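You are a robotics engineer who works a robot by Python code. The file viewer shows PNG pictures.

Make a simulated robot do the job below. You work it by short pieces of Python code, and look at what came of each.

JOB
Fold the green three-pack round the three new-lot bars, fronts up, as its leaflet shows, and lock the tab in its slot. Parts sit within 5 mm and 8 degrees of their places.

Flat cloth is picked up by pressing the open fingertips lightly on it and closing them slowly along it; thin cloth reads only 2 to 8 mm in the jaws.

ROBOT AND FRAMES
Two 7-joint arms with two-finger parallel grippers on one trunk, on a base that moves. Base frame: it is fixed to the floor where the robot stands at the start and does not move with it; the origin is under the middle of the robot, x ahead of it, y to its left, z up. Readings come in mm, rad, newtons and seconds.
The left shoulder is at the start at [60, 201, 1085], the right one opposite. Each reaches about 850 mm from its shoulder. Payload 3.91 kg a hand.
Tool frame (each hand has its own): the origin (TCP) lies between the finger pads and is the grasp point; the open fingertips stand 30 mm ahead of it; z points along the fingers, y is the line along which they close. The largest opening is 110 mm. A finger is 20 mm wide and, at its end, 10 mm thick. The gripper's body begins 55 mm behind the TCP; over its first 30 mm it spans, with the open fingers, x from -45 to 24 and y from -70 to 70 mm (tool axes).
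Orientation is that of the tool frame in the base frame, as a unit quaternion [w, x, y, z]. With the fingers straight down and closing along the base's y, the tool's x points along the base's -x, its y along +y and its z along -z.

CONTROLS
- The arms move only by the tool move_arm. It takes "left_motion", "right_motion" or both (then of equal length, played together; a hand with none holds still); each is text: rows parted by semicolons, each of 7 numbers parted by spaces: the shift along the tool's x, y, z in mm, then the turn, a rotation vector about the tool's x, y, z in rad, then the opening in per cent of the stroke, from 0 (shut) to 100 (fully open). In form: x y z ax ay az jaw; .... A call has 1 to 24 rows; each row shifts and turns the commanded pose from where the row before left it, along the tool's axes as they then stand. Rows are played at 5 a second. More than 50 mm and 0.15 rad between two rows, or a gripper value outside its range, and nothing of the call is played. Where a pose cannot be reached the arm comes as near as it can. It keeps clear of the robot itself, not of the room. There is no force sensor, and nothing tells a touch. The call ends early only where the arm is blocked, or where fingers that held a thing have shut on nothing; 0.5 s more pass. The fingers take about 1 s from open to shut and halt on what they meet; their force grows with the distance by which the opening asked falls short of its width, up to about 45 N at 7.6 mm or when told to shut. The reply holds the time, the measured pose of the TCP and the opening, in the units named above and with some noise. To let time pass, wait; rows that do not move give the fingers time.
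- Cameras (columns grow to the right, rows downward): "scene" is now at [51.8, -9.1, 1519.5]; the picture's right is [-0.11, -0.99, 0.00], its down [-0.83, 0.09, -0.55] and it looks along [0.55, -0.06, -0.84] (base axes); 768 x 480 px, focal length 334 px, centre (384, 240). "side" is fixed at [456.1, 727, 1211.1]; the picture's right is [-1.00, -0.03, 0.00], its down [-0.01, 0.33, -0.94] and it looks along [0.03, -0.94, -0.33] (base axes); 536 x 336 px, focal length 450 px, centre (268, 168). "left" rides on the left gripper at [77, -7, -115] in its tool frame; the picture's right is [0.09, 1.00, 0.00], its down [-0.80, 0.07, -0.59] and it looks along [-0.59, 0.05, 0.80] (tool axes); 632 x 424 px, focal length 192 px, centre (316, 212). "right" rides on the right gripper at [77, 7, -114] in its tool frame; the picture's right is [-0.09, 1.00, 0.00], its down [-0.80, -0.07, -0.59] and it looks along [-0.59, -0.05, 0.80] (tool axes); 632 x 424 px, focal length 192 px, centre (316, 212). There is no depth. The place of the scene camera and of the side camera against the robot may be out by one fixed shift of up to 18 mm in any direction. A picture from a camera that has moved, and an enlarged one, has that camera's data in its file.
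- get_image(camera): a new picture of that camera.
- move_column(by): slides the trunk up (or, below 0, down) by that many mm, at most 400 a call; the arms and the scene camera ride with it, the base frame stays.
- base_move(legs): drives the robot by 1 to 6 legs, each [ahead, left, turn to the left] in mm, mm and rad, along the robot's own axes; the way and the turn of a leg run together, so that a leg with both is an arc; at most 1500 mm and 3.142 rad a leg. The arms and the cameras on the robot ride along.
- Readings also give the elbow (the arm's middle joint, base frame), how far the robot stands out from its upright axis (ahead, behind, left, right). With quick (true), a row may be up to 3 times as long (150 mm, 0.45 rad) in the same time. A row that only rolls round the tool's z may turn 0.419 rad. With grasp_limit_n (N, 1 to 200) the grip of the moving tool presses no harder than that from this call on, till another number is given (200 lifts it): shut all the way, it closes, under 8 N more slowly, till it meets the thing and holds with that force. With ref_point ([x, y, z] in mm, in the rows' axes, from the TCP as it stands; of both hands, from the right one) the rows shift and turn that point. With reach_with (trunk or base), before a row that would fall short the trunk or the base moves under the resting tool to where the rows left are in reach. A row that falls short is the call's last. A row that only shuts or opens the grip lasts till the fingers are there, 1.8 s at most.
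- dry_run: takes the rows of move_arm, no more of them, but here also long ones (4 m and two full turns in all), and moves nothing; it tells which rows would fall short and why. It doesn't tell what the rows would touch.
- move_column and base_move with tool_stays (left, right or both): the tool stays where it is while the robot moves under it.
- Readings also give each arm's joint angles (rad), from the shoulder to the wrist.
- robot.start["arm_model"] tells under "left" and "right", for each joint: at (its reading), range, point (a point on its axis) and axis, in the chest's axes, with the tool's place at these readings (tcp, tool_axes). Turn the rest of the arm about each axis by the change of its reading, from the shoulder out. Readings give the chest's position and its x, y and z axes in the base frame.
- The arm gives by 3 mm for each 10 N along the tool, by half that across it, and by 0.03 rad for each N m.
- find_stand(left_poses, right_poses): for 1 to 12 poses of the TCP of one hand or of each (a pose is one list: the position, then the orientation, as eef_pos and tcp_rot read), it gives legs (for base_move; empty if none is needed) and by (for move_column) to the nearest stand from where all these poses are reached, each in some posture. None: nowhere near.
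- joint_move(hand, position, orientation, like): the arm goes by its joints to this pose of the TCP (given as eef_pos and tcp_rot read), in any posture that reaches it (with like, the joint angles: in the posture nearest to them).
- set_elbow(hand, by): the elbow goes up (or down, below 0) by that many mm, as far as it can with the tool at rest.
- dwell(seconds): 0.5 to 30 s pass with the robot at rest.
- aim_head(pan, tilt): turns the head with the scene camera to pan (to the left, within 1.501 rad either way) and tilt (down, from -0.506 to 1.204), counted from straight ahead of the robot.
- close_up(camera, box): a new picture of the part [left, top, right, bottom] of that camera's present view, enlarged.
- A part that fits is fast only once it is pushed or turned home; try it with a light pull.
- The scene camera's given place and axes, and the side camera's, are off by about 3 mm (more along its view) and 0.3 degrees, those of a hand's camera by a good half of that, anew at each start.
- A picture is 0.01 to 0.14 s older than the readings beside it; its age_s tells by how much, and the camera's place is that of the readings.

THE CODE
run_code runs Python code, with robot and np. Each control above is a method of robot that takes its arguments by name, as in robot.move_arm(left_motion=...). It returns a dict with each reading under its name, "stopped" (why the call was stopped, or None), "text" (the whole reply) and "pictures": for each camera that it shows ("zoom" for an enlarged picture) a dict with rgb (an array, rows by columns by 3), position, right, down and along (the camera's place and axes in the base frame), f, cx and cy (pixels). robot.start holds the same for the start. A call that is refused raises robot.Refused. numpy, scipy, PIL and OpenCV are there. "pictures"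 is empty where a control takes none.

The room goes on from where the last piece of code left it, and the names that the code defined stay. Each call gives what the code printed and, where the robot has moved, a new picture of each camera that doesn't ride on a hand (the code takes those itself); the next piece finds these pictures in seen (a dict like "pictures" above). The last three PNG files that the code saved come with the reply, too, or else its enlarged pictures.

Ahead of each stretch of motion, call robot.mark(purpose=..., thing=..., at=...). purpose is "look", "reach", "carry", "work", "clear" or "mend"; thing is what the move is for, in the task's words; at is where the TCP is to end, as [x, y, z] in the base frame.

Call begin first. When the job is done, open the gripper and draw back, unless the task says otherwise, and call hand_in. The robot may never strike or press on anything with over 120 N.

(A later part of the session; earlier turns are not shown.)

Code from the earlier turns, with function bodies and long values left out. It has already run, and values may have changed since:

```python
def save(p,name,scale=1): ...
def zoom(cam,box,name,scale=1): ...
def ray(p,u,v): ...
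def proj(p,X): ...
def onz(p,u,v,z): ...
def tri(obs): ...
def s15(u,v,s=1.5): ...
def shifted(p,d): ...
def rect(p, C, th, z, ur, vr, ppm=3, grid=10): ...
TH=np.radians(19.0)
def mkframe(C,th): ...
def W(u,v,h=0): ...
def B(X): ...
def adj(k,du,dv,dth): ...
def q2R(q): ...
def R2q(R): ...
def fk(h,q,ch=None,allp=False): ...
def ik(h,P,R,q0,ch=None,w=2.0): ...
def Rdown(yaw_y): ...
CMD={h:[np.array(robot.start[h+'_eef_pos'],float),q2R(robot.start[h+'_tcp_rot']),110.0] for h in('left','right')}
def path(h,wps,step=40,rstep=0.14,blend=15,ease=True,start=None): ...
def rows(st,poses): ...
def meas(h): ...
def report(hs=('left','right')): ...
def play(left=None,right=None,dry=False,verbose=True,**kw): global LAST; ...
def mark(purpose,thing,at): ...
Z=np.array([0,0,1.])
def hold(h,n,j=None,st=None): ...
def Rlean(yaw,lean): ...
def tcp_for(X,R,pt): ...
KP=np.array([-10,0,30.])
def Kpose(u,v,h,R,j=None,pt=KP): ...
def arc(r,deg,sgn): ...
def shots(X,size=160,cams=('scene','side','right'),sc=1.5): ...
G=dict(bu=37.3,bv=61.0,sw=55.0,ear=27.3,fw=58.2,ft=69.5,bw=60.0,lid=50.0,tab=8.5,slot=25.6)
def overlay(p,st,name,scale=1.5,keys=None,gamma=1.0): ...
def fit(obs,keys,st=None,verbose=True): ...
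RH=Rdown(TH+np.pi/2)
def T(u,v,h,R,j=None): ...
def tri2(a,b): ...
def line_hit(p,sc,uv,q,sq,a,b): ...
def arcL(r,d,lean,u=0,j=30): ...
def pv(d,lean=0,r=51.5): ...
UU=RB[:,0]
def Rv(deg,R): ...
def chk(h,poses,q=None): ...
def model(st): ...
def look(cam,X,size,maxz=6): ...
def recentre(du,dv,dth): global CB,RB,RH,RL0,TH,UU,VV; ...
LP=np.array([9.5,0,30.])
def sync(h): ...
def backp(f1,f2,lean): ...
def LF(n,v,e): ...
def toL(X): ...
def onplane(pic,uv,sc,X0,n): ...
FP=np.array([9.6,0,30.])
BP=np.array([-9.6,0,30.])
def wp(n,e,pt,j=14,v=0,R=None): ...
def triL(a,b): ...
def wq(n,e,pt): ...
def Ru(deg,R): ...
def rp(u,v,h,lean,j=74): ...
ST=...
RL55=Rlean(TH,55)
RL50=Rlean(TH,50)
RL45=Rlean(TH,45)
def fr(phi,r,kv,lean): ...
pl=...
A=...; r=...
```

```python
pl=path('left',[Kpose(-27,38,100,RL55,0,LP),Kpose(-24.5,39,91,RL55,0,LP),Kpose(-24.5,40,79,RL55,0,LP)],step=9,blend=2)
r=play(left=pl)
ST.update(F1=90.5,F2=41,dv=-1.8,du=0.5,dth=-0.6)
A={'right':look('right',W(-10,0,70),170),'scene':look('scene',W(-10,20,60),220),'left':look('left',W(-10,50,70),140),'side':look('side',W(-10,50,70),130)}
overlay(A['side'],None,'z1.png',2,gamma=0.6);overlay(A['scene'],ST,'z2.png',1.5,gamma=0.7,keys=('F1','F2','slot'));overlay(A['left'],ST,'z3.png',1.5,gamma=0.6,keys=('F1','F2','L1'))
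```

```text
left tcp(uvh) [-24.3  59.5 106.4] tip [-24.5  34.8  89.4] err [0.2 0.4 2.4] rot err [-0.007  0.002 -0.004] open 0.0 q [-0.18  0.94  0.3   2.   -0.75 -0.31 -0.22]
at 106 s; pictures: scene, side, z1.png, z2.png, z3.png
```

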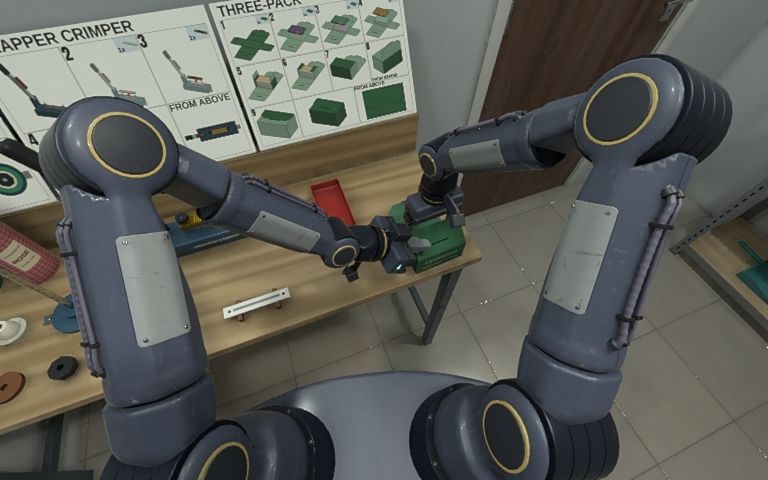

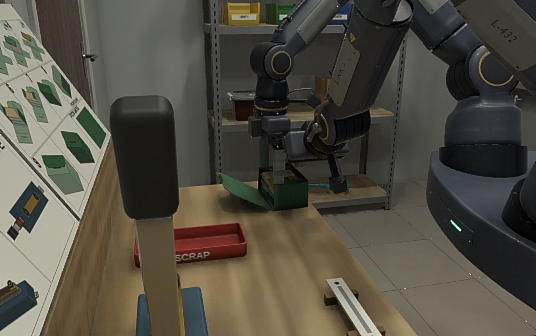

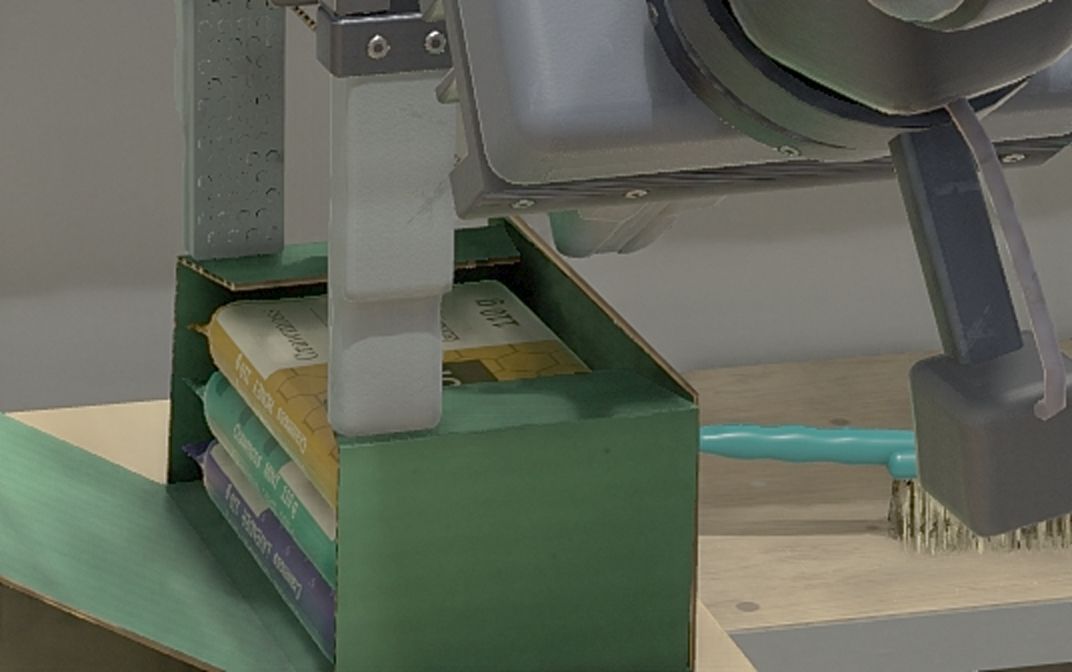

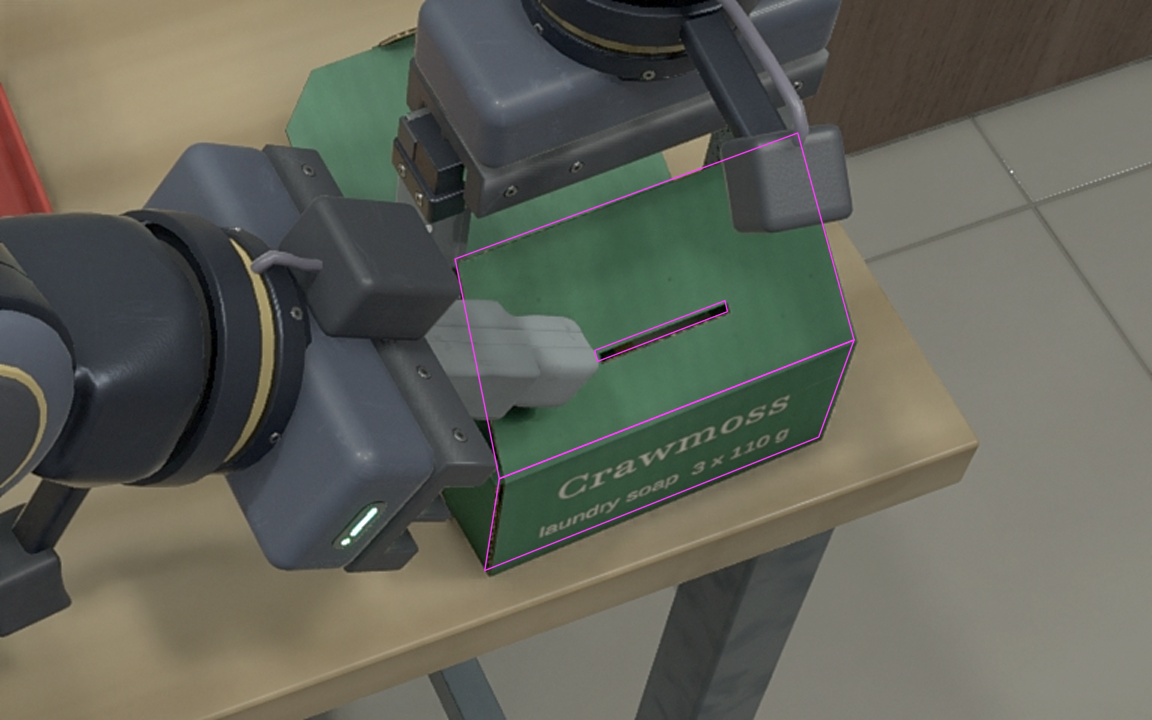

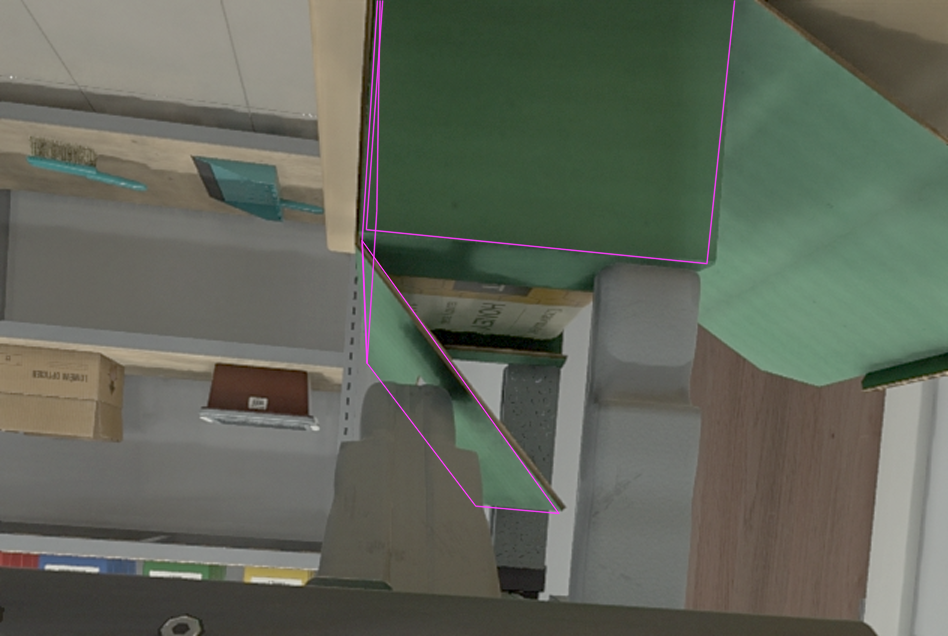

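```python
X0=CMD['right'][0]+CMD['right'][1]@np.array([-8.5,0,30.])
def leanback(d,du=0,dh=0,j=96):
    R=Rv(-d,RH); return [tcp_for(X0+du*UU+dh*Z,R,[-8.5,0,30.]),R,j]
pr=[leanback(d) for d in (4,9,14,18,20,20,20)]
pl=hold('left',2)+[list(Kpose(-24.5,41,h,RL55,0,LP)) for h in (77,74,71.5,69.5,68.3)]
r=play(left=pl,right=pr)
ST.update(F2=59)
A={'right':look('right',W(-10,0,70),170),'scene':look('scene',W(-10,20,60),220),'left':look('left',W(-10,50,70),140),'side':look('side',W(-10,50,70),130)}
overlay(A['side'],None,'z1.png',2,gamma=0.6);overlay(A['scene'],ST,'z2.png',1.5,gamma=0.7,keys=('F1','F2','slot'));overlay(A['left'],ST,'z3.png',1.5,gamma=0.6,keys=('F1','F2','L1'))
```

```text
left tcp(uvh) [-25.1  61.2  95.4] tip [-25.2  36.5  78.4] err [-0.6  1.1  2.1] rot err [-0.008  0.003 -0.003] open 0.0 q [-0.19  0.96  0.28  2.   -0.75 -0.34 -0.24]
right tcp(uvh) [33.9  1.3 87.9] tip [23.5  1.3 59.7] err [-0.9 -0.3  1. ] rot err [-0.001  0.003 -0.   ] open 96.1 q [-0.07  0.92  0.09  1.38 -0.48  1.31  0.12]
at 108 s; pictures: scene, side, z1.png, z2.png, z3.png
```

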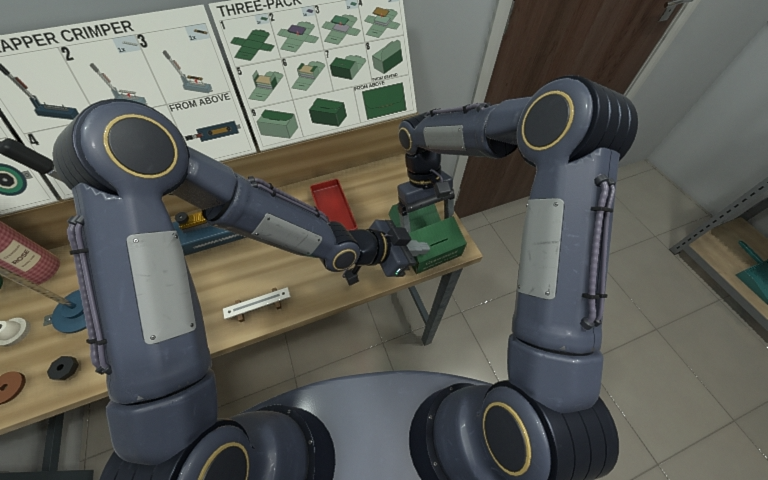

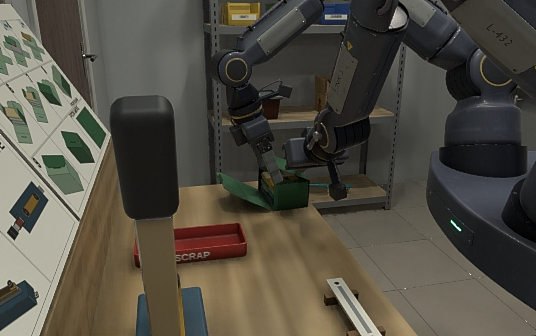

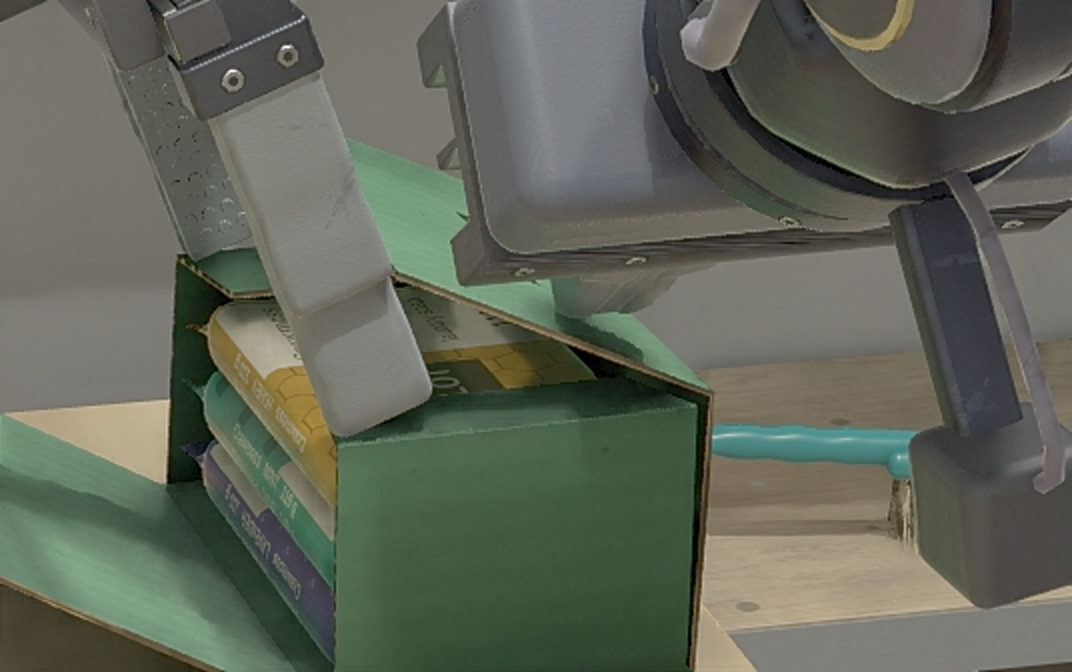

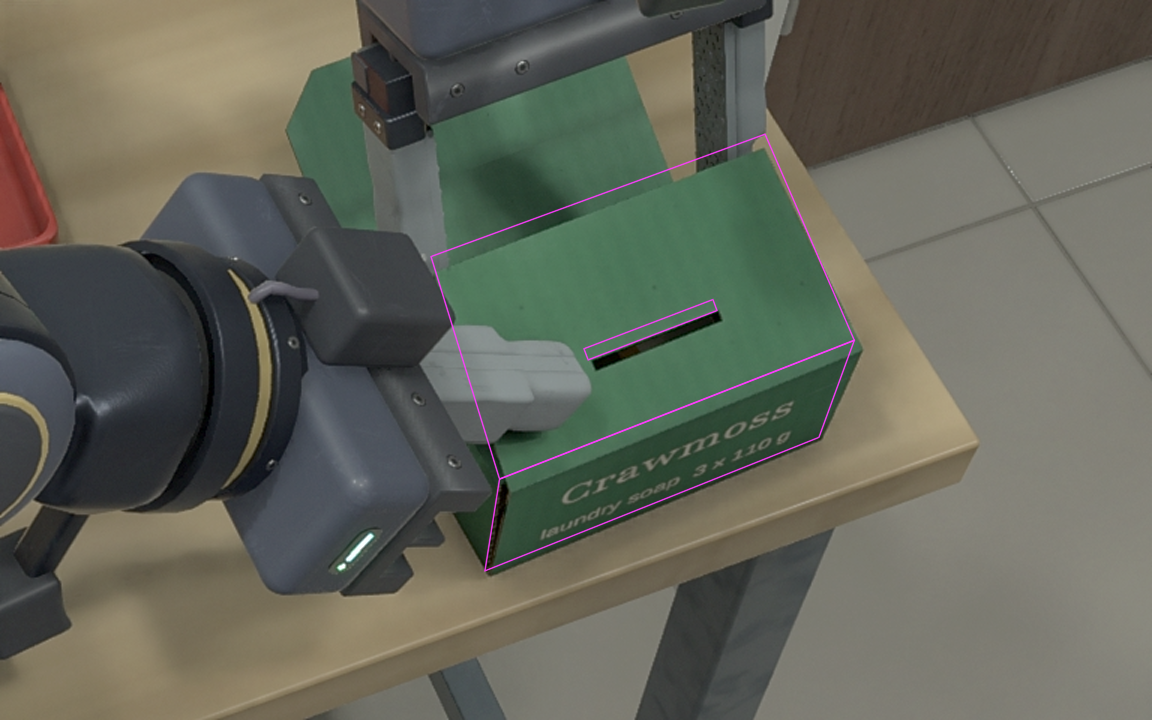

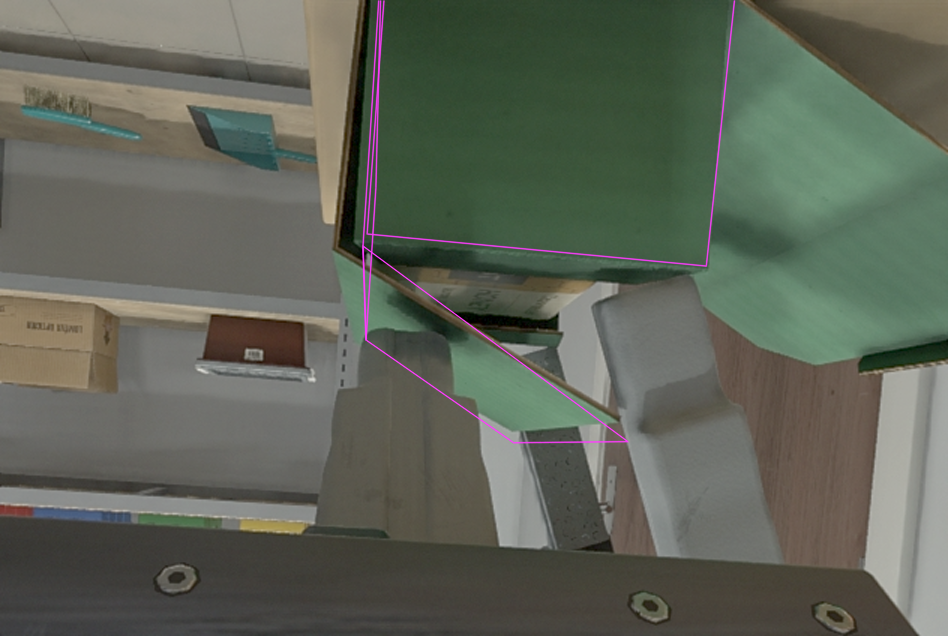

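```python
mark('clear','top flaps of both side walls',leanback(20,30,20)[0])
pr=[leanback(20,*x) for x in ((1.5,2),(4,4.5),(10,8),(19,14),(30,20))]
pl=hold('left',3)+[list(Kpose(-24.5,41.5,h,RL55,0,LP)) for h in (67,64.5,62.5)]
r=play(left=pl,right=pr)
ST.update(F2=74)
A={'right':look('right',W(-10,0,70),170),'scene':look('scene',W(-10,20,60),220),'left':look('left',W(-10,50,60),140),'side':look('side',W(-10,50,60),130)}
overlay(A['side'],None,'z1.png',2,gamma=0.6);overlay(A['scene'],ST,'z2.png',1.5,gamma=0.7,keys=('F1','F2','slot'));overlay(A['left'],None,'z3.png',1.5,gamma=0.6)
```

```text
left tcp(uvh) [-23.7  61.1  89.5] tip [-23.8  36.4  72.5] err [0.8 0.5 2. ] rot err [-0.008  0.003 -0.003] open 0.0 q [-0.19  0.98  0.27  2.   -0.74 -0.36 -0.25]
right tcp(uvh) [ 65.4   1.  107.5] tip [55.2  0.9 79.3] err [ 0.6 -0.6  0.6] rot err [-0.004 -0.    -0.   ] open 96.1 q [-0.09  0.97  0.1   1.22 -0.46  1.41  0.09]
at 109 s; pictures: scene, side, z1.png, z2.png, z3.png
```

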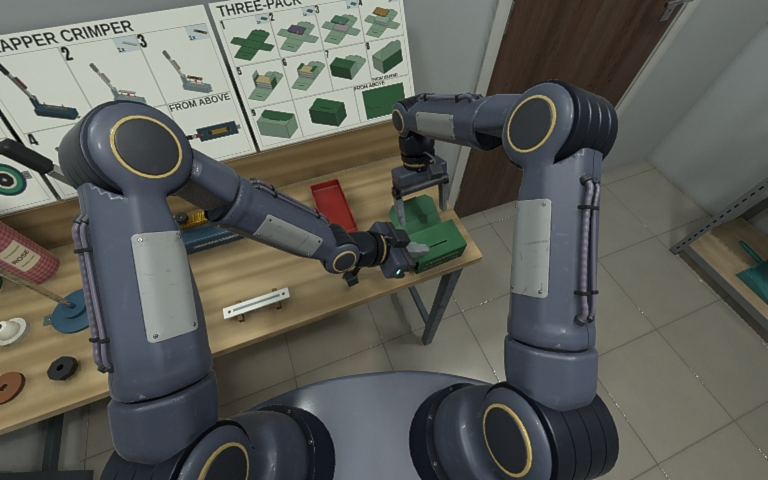

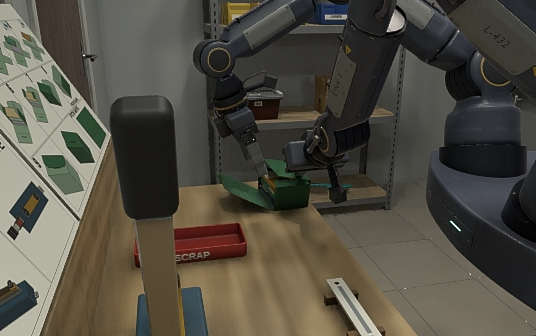

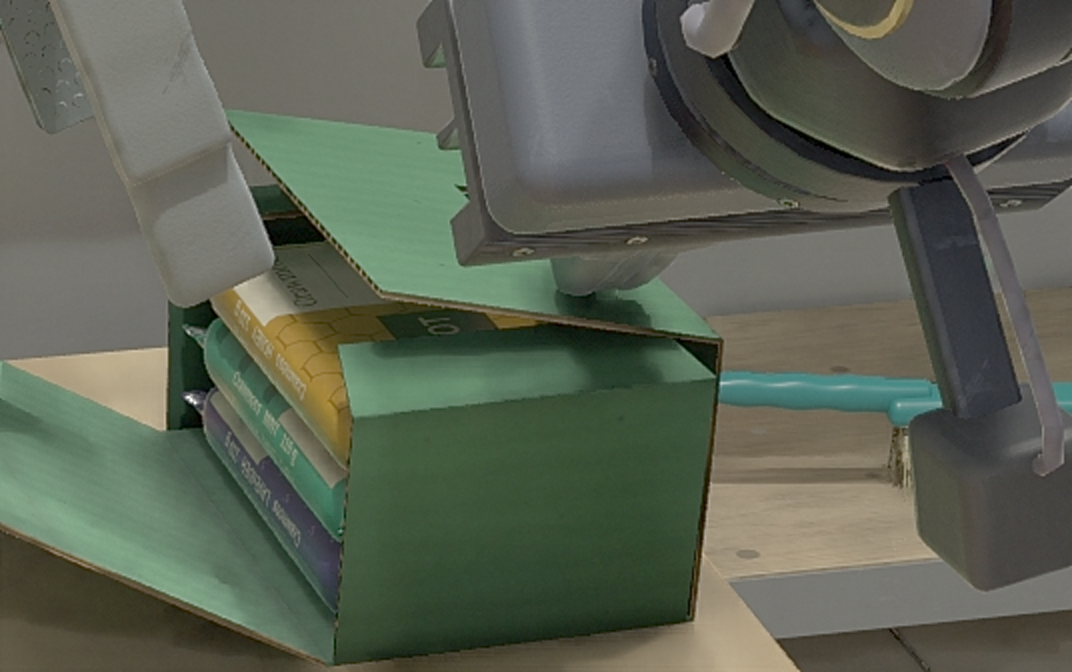

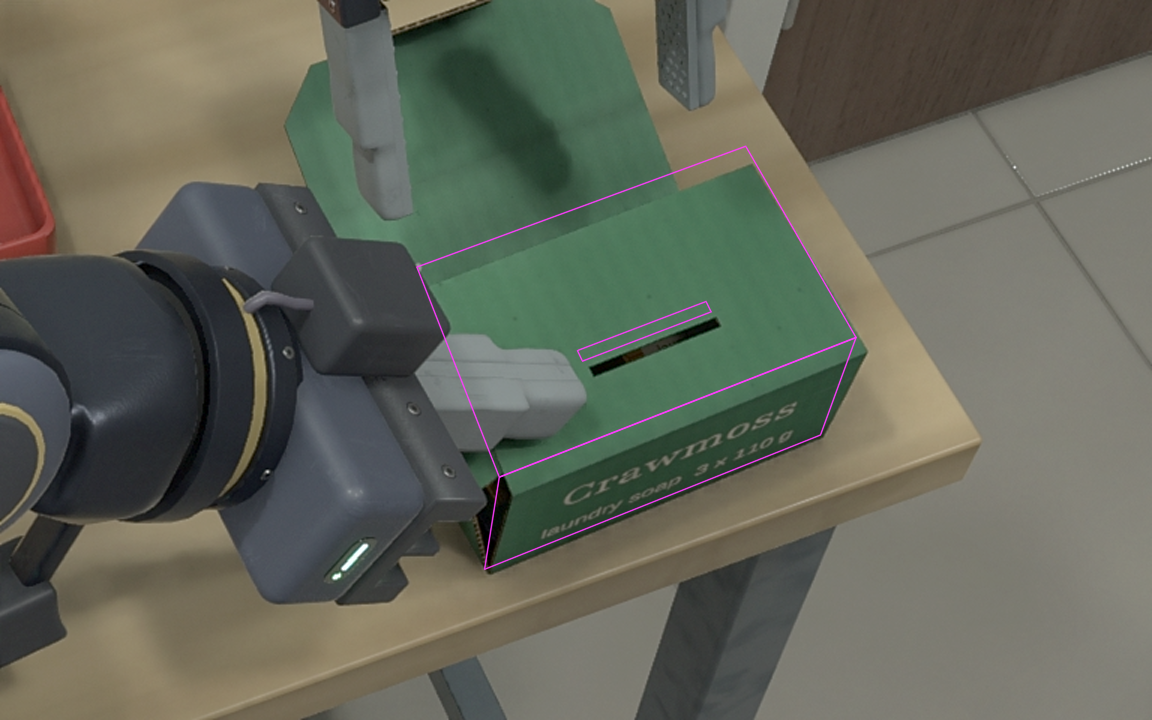

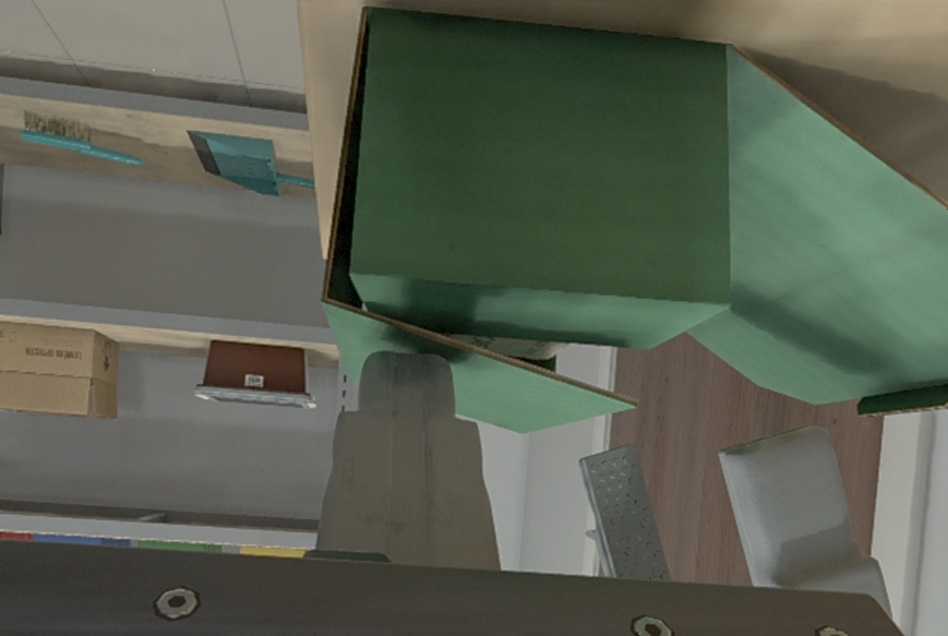

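```python
ob=[(A['scene'],1.5,'F1r',(867,351)),(A['scene'],1.5,'F2r',(753,165)),(A['scene'],1.5,'F1l',(511,492)),(A['scene'],1.5,'F0r',(826,436)),(A['scene'],1.5,'F0l',(490,573)),
(A['side'],2,'F1l',(721,341)),(A['side'],2,'F2l',(381,293)),(A['side'],2,'F0l',(694,619)),(A['side'],2,'L1f',(714,377)),(A['side'],2,'L1b',(351,418)),(A['side'],2,'L2b',(338,344)),(A['side'],2,'L0b',(335,664)),(A['side'],2,'R0b',(168,430)),
(A['left'],1.5,'F1l',(325,300)),(A['left'],1.5,'F2l',(637,404)),(A['left'],1.5,'L1f',(349,273)),(A['left'],1.5,'L1b',(730,304)),(A['left'],1.5,'L2b',(650,349)),(A['left'],1.5,'L0b',(728,44)),(A['left'],1.5,'F0l',(365,7))]
ST=fit(ob,['du','dv','dth','F1','F2','L1','L2'],dict(ST,F1=85,F2=78,L1=82,L2=80))
overlay(A['right'],ST,'z1.png',2,gamma=0.6,keys=('R1','R2'))
overlay(look('left',W(-25,50,60),40),None,'z2.png',2,gamma=0.6)
```

```text
{'du': np.float64(-1.0), 'dv': np.float64(-2.1), 'dth': np.float64(0.1), 'F1': np.float64(85.8), 'F2': np.float64(80.2), 'L1': np.float64(80.0), 'L2': np.float64(86.4)} res mm [ 0.2 -0.1 -0.1 -1.   0.4  1.  -0.8 -0.  -0.   0.4 -0.9  0.7 -0.7 -0.6 -1.4  0.6 -1.4  1.1 -1.2  0.8 -1.9 -0.9 -1.2  0.2 -0.5  1.4 -0.2 -2.4 -0.6 -1.   0.1
 -3.  -2.1 -2.9 -2.2 -0.6 -2.  -1.2  0.1 -1.8]
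at 109 s; pictures: z1.png, z2.png
```

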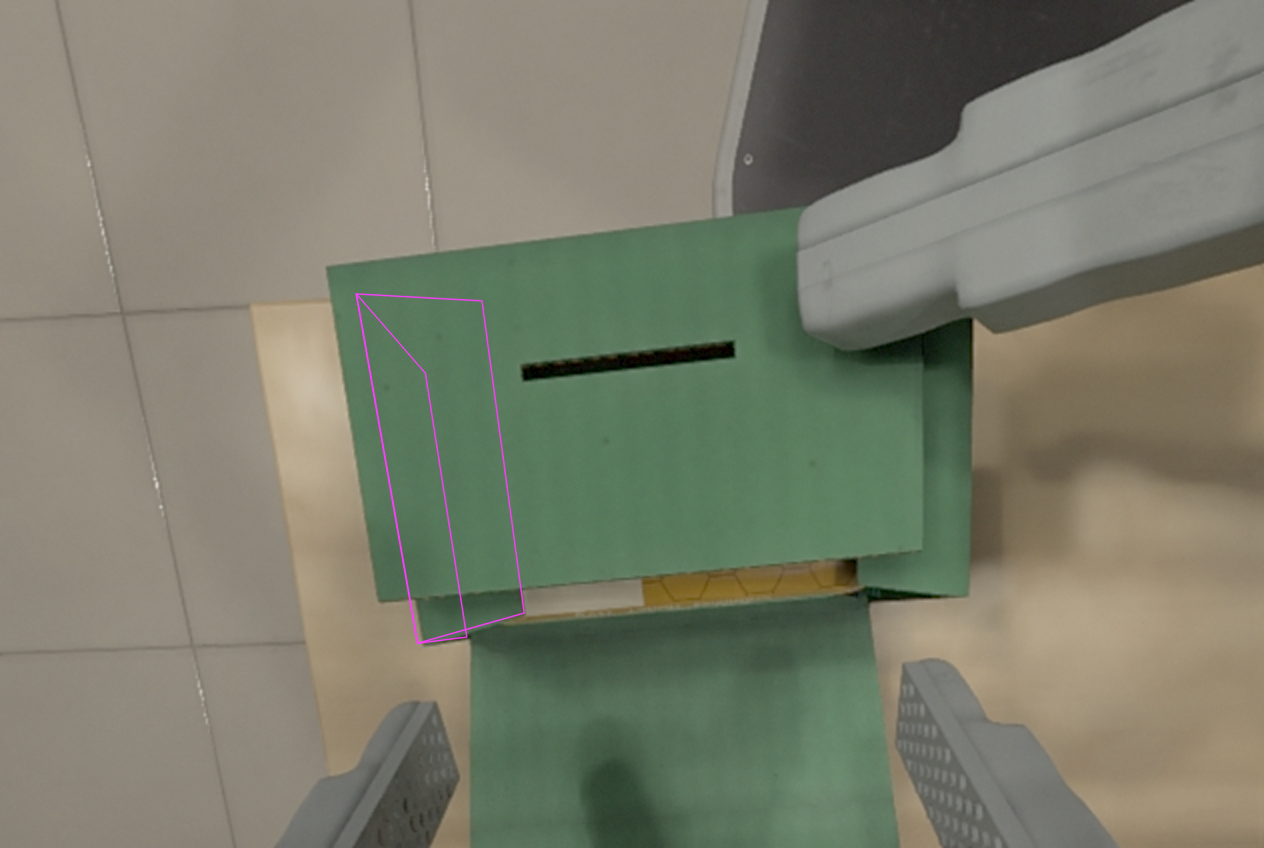

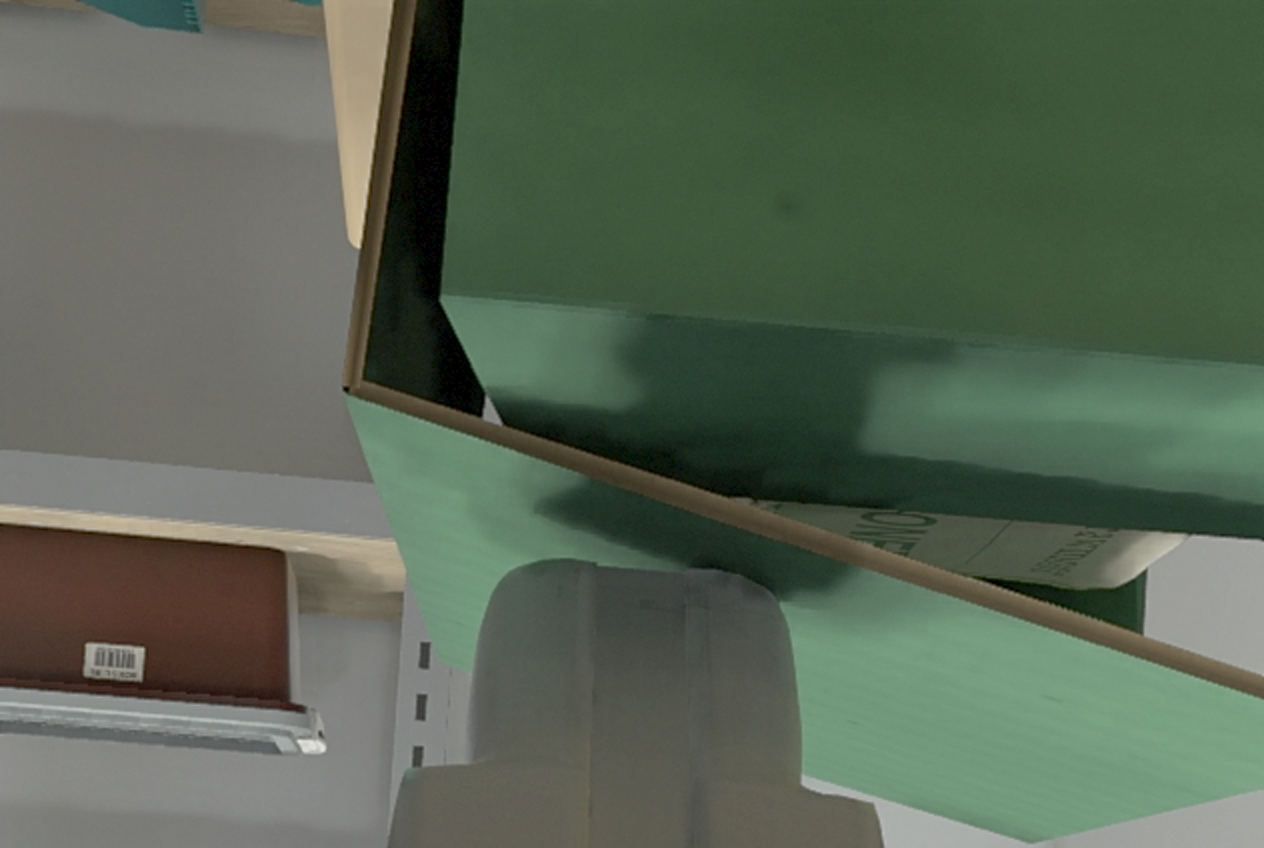

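```python
def hook(u,h,w,tilt,j=None,v=41.5):
    R=Rv(tilt,RL55); return [tcp_for(W(u,v,h),R,[9.5,w/2,30]),R,w if j is None else j]
pl=[hook(-24.5,62.5,0,0,13),hook(-24.5,62.3,3,2,18),hook(-24.5,62,11,5,23),hook(-24.5,61.6,17,8,27),hook(-24.5,61.3,22,10,27),hook(-24.5,61,27,12,27),hook(-24.5,60.7,27,15,27),hook(-24.5,60.3,27,19,27),hook(-24.5,60,27,22,27)]
pr=path('right',[T(120,-2,82,Rv(-8,RH),74),T(152,-2,74,RH,74),T(152,-2,42,RH,74)],step=25,blend=6)
for x in pr: x[2]=74
mark('work','front flap of the three-pack',pl[-1][0])
r=play(left=pl,right=pr)
A={'right':look('right',W(100,0,50),170),'scene':look('scene',W(20,20,50),220),'left':look('left',W(-10,50,55),110),'side':look('side',W(30,50,50),160)}
overlay(A['side'],None,'z1.png',2,gamma=0.6);overlay(A['scene'],ST,'z2.png',1.5,gamma=0.7,keys=('F1','F2','slot','B1','B2'));overlay(A['left'],None,'z3.png',2,gamma=0.6)
```

```text
left tcp(uvh) [-45.3  61.4  81. ] tip [-38.9  36.7  65.2] err [1.1 0.8 2.9] rot err [-0.007 -0.001 -0.005] open 27.3 q [-0.63  1.02 -0.08  2.13 -0.32 -0.77 -0.64]
right tcp(uvh) [151.2  -3.7  72. ] tip [151.2  -3.8  42. ] err [-0.8 -1.7  0. ] rot err [-0.002  0.002 -0.004] open 73.9 q [-0.06  1.05  0.13  1.13 -0.53  1.07  0.1 ]
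at 112 s; pictures: scene, side, z1.png, z2.png, z3.png
```

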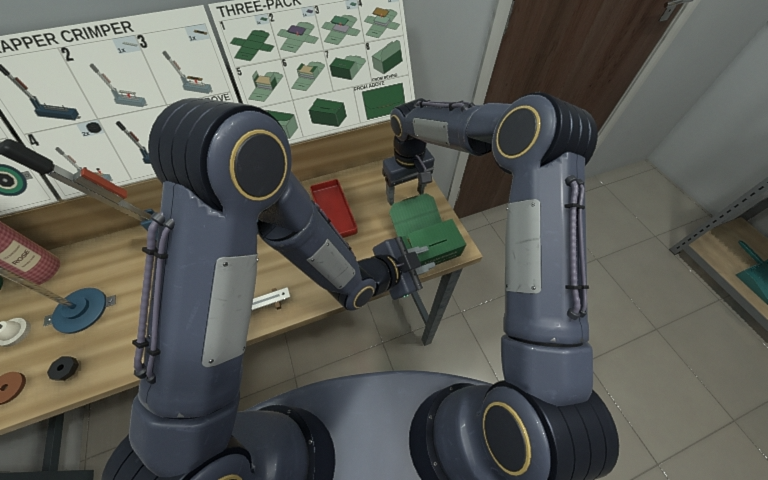

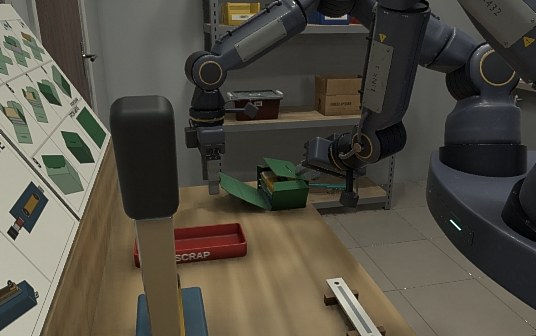

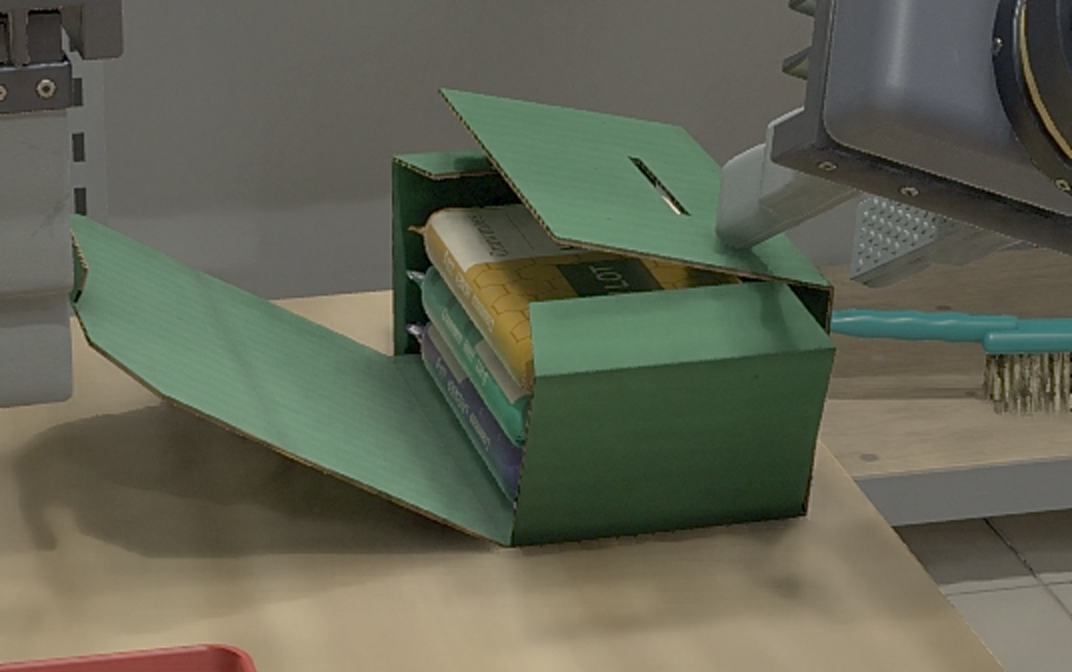

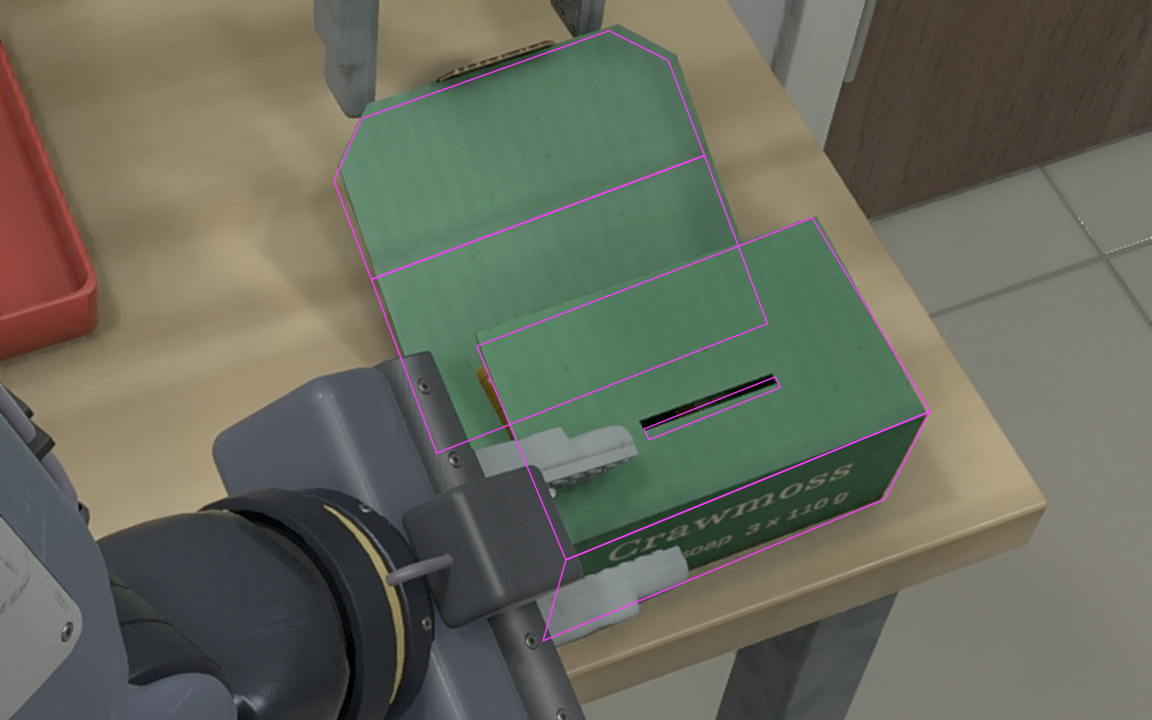

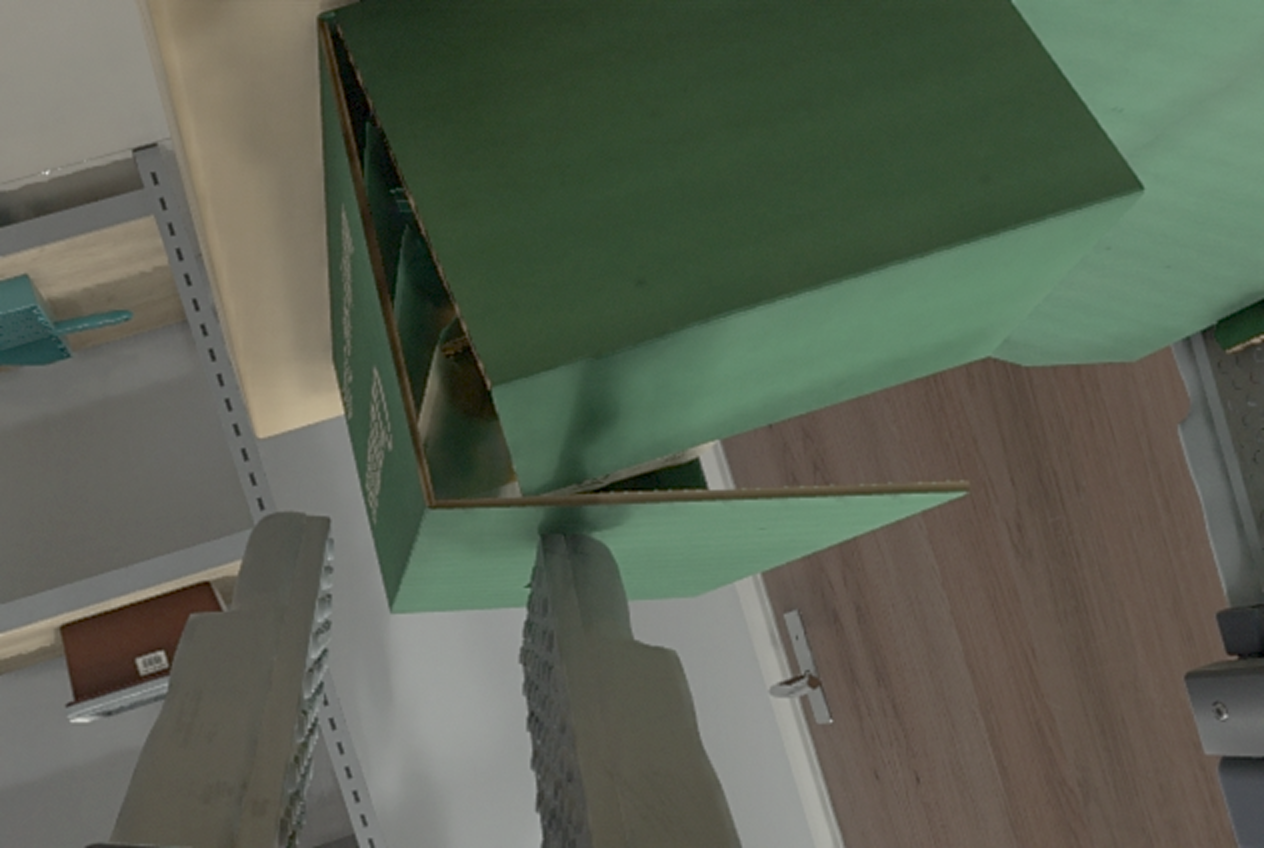

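```python
print(ST); print(G)
print(KP,LP,FP,BP)
print(meas('left'),meas('right'))
```

```text
{'du': np.float64(-0.9937176821539995), 'dv': np.float64(-2.0774088213513626), 'dth': np.float64(0.10820335059371376), 'L1': np.float64(79.95631294946038), 'L2': np.float64(86.41203653704741), 'R1': 95, 'R2': 80, 'F1': np.float64(85.82039066342887), 'F2': np.float64(80.18532663509127), 'B1': np.float64(31.514791188807248), 'B2': np.float64(-0.8323763457666538), 'B3': np.float64(83.0573936809566)}
{'bu': 37.3, 'bv': 61.0, 'sw': 55.0, 'ear': 27.3, 'fw': 58.2, 'ft': 69.5, 'bw': 60.0, 'lid': 50.0, 'tab': 8.5, 'slot': 25.6}
[-10.   0.  30.] [ 9.5  0.  30. ] [ 9.6  0.  30. ] [-9.6  0.  30. ]
(array([ 398.7, -132.2,  901.3]), array([[ 0.121,  0.882,  0.455],
       [ 0.635,  0.284, -0.719],
       [-0.763,  0.376, -0.526]]), 27.3) (array([ 605.7, -133.7,  892.3]), array([[-0.953, -0.304, -0.002],
       [-0.304,  0.953, -0.002],
       [ 0.002, -0.002, -1.   ]]), 73.9)
at 112 s; pictures: none, as the robot has not moved
```

```python
ps=look('scene',W(20,0,40),260); pd=look('side',W(20,0,40),260); pr=look('right',W(10,0,40),230); pl=look('left',W(0,30,45),170)
overlay(ps,None,'z1.png',1.5,gamma=0.8); overlay(pd,None,'z2.png',1.5,gamma=0.8); overlay(pr,None,'z3.png',1.5,gamma=0.8)
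print([np.asarray(p['rgb']).shape for p in (ps,pd,pr,pl)])
```

```text
[(480, 768, 3), (336, 536, 3), (424, 632, 3), (424, 632, 3)]
at 112 s; pictures: z1.png, z2.png, z3.png
```

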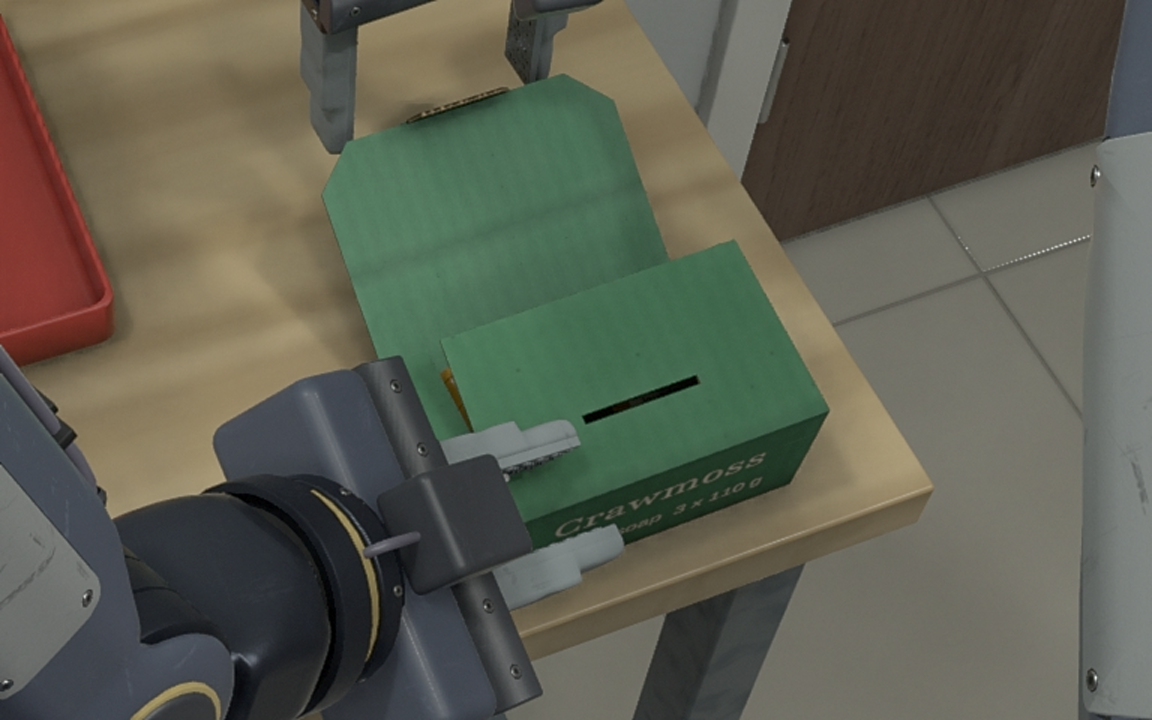

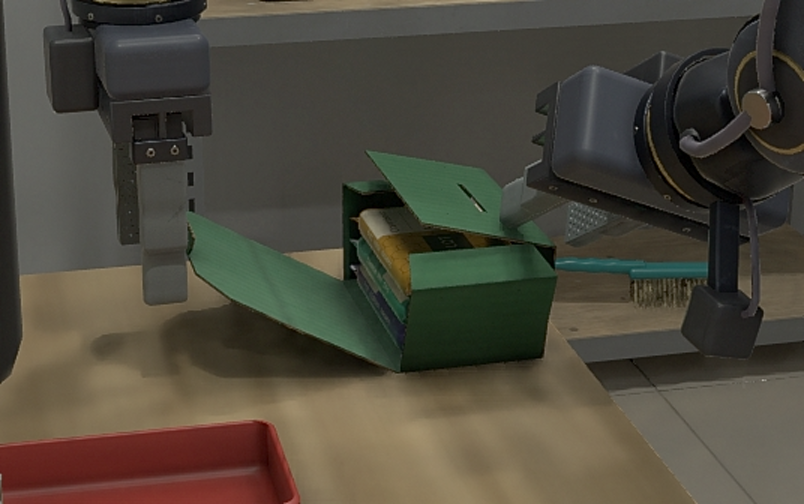

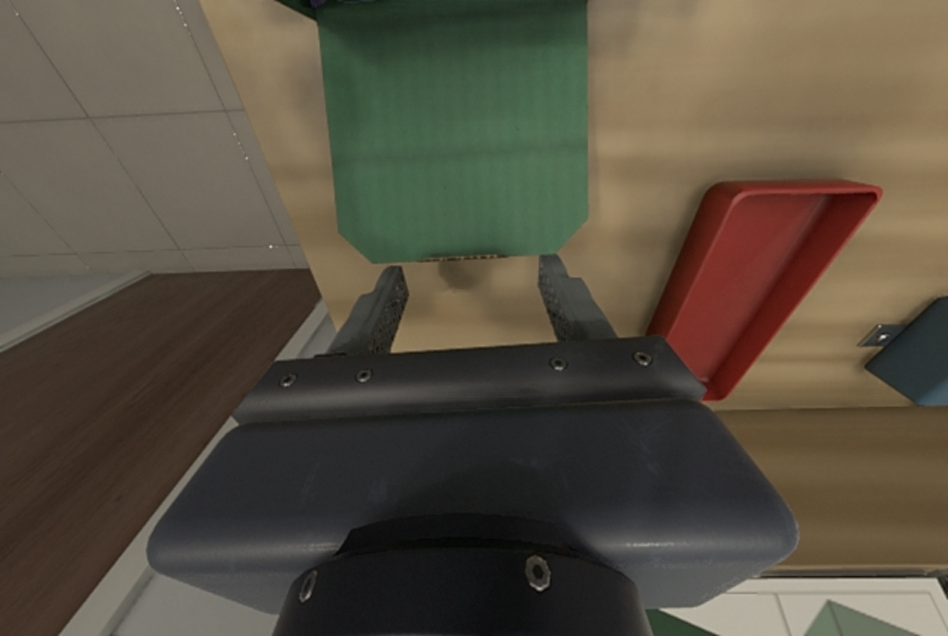

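```python
obs=[(ps,1.5,'F1r',(828,410)),(ps,1.5,'F2r',(734,240)),(ps,1.5,'F2l',(441,340)),(ps,1.5,'F0r',(790,483)),(ps,1.5,'F3l',(586,423)),(ps,1.5,'F3r',(700,383)),
(ps,1.5,'B2r',(564,74)),(ps,1.5,'B2l',(346,142)),(ps,1.5,'B4l',(322,193)),(ps,1.5,'B4r',(614,100)),
(pd,1.5,'F2r',(366,151)),(pd,1.5,'F2l',(424,225)),(pd,1.5,'L0b',(404,371)),(pd,1.5,'L0f',(544,357)),(pd,1.5,'L1b',(411,290)),(pd,1.5,'L1f',(557,277)),(pd,1.5,'L2b',(410,255)),(pd,1.5,'R1b',(343,184)),(pd,1.5,'F1l',(555,246))]
S=fit(obs,['du','dv','dth','L1','L2','R1','F1','F2','B1'])
ST.update(S)
N=model(ST)[1]
for k in ['L1f','L1b','L2f','L2b','F1l','F2l','F2r','F3l','F4l','B2l','B3l']: print(k,B(N[k]).round(1))
pd2=look('side',W(0,60,45),130)
overlay(pd2,ST,'z1.png',2,gamma=0.7); overlay(pl,None,'z2.png',2,gamma=0.7); overlay(pl,ST,'z3.png',2,gamma=0.7)
```

```text
{'du': np.float64(1.0), 'dv': np.float64(-1.9), 'dth': np.float64(-1.5), 'L1': np.float64(69.2), 'L2': np.float64(93.8), 'R1': np.float64(84.3), 'F1': np.float64(85.6), 'F2': np.float64(79.1), 'B1': np.float64(32.6)} res mm [ 0.5 -0.3 -0.2 -0.7 -0.6  0.6  0.3  0.4 -0.2  1.4  0.2  0.6  0.3 -0.   0.7  1.1  0.3  2.   0.5  0.4 -0.8  0.2 -1.  -1.  -1.2  1.1 -1.3  0.4  0.7  0.4  0.3
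 -0.3 -1.1 -0.1 -0.9  0.9  0.3  1.4]
L1f [-33.1  79.6  52.2]
L1b [39.3 77.6 52.2]
L2f [-29.1  53.4  60.1]
L2b [33.9 51.7 60.1]
F1l [-39.1  60.7  58.8]
F2l [27.8 54.9 77.1]
F2r [ 24.7 -60.1  77.1]
F3l [-17.2  20.9  65. ]
F4l [-13.8  20.8  66. ]
B2l [132.5  40.1  59.4]
B3l [128.2  11.7  67.1]
at 112 s; pictures: z1.png, z2.png, z3.png
```

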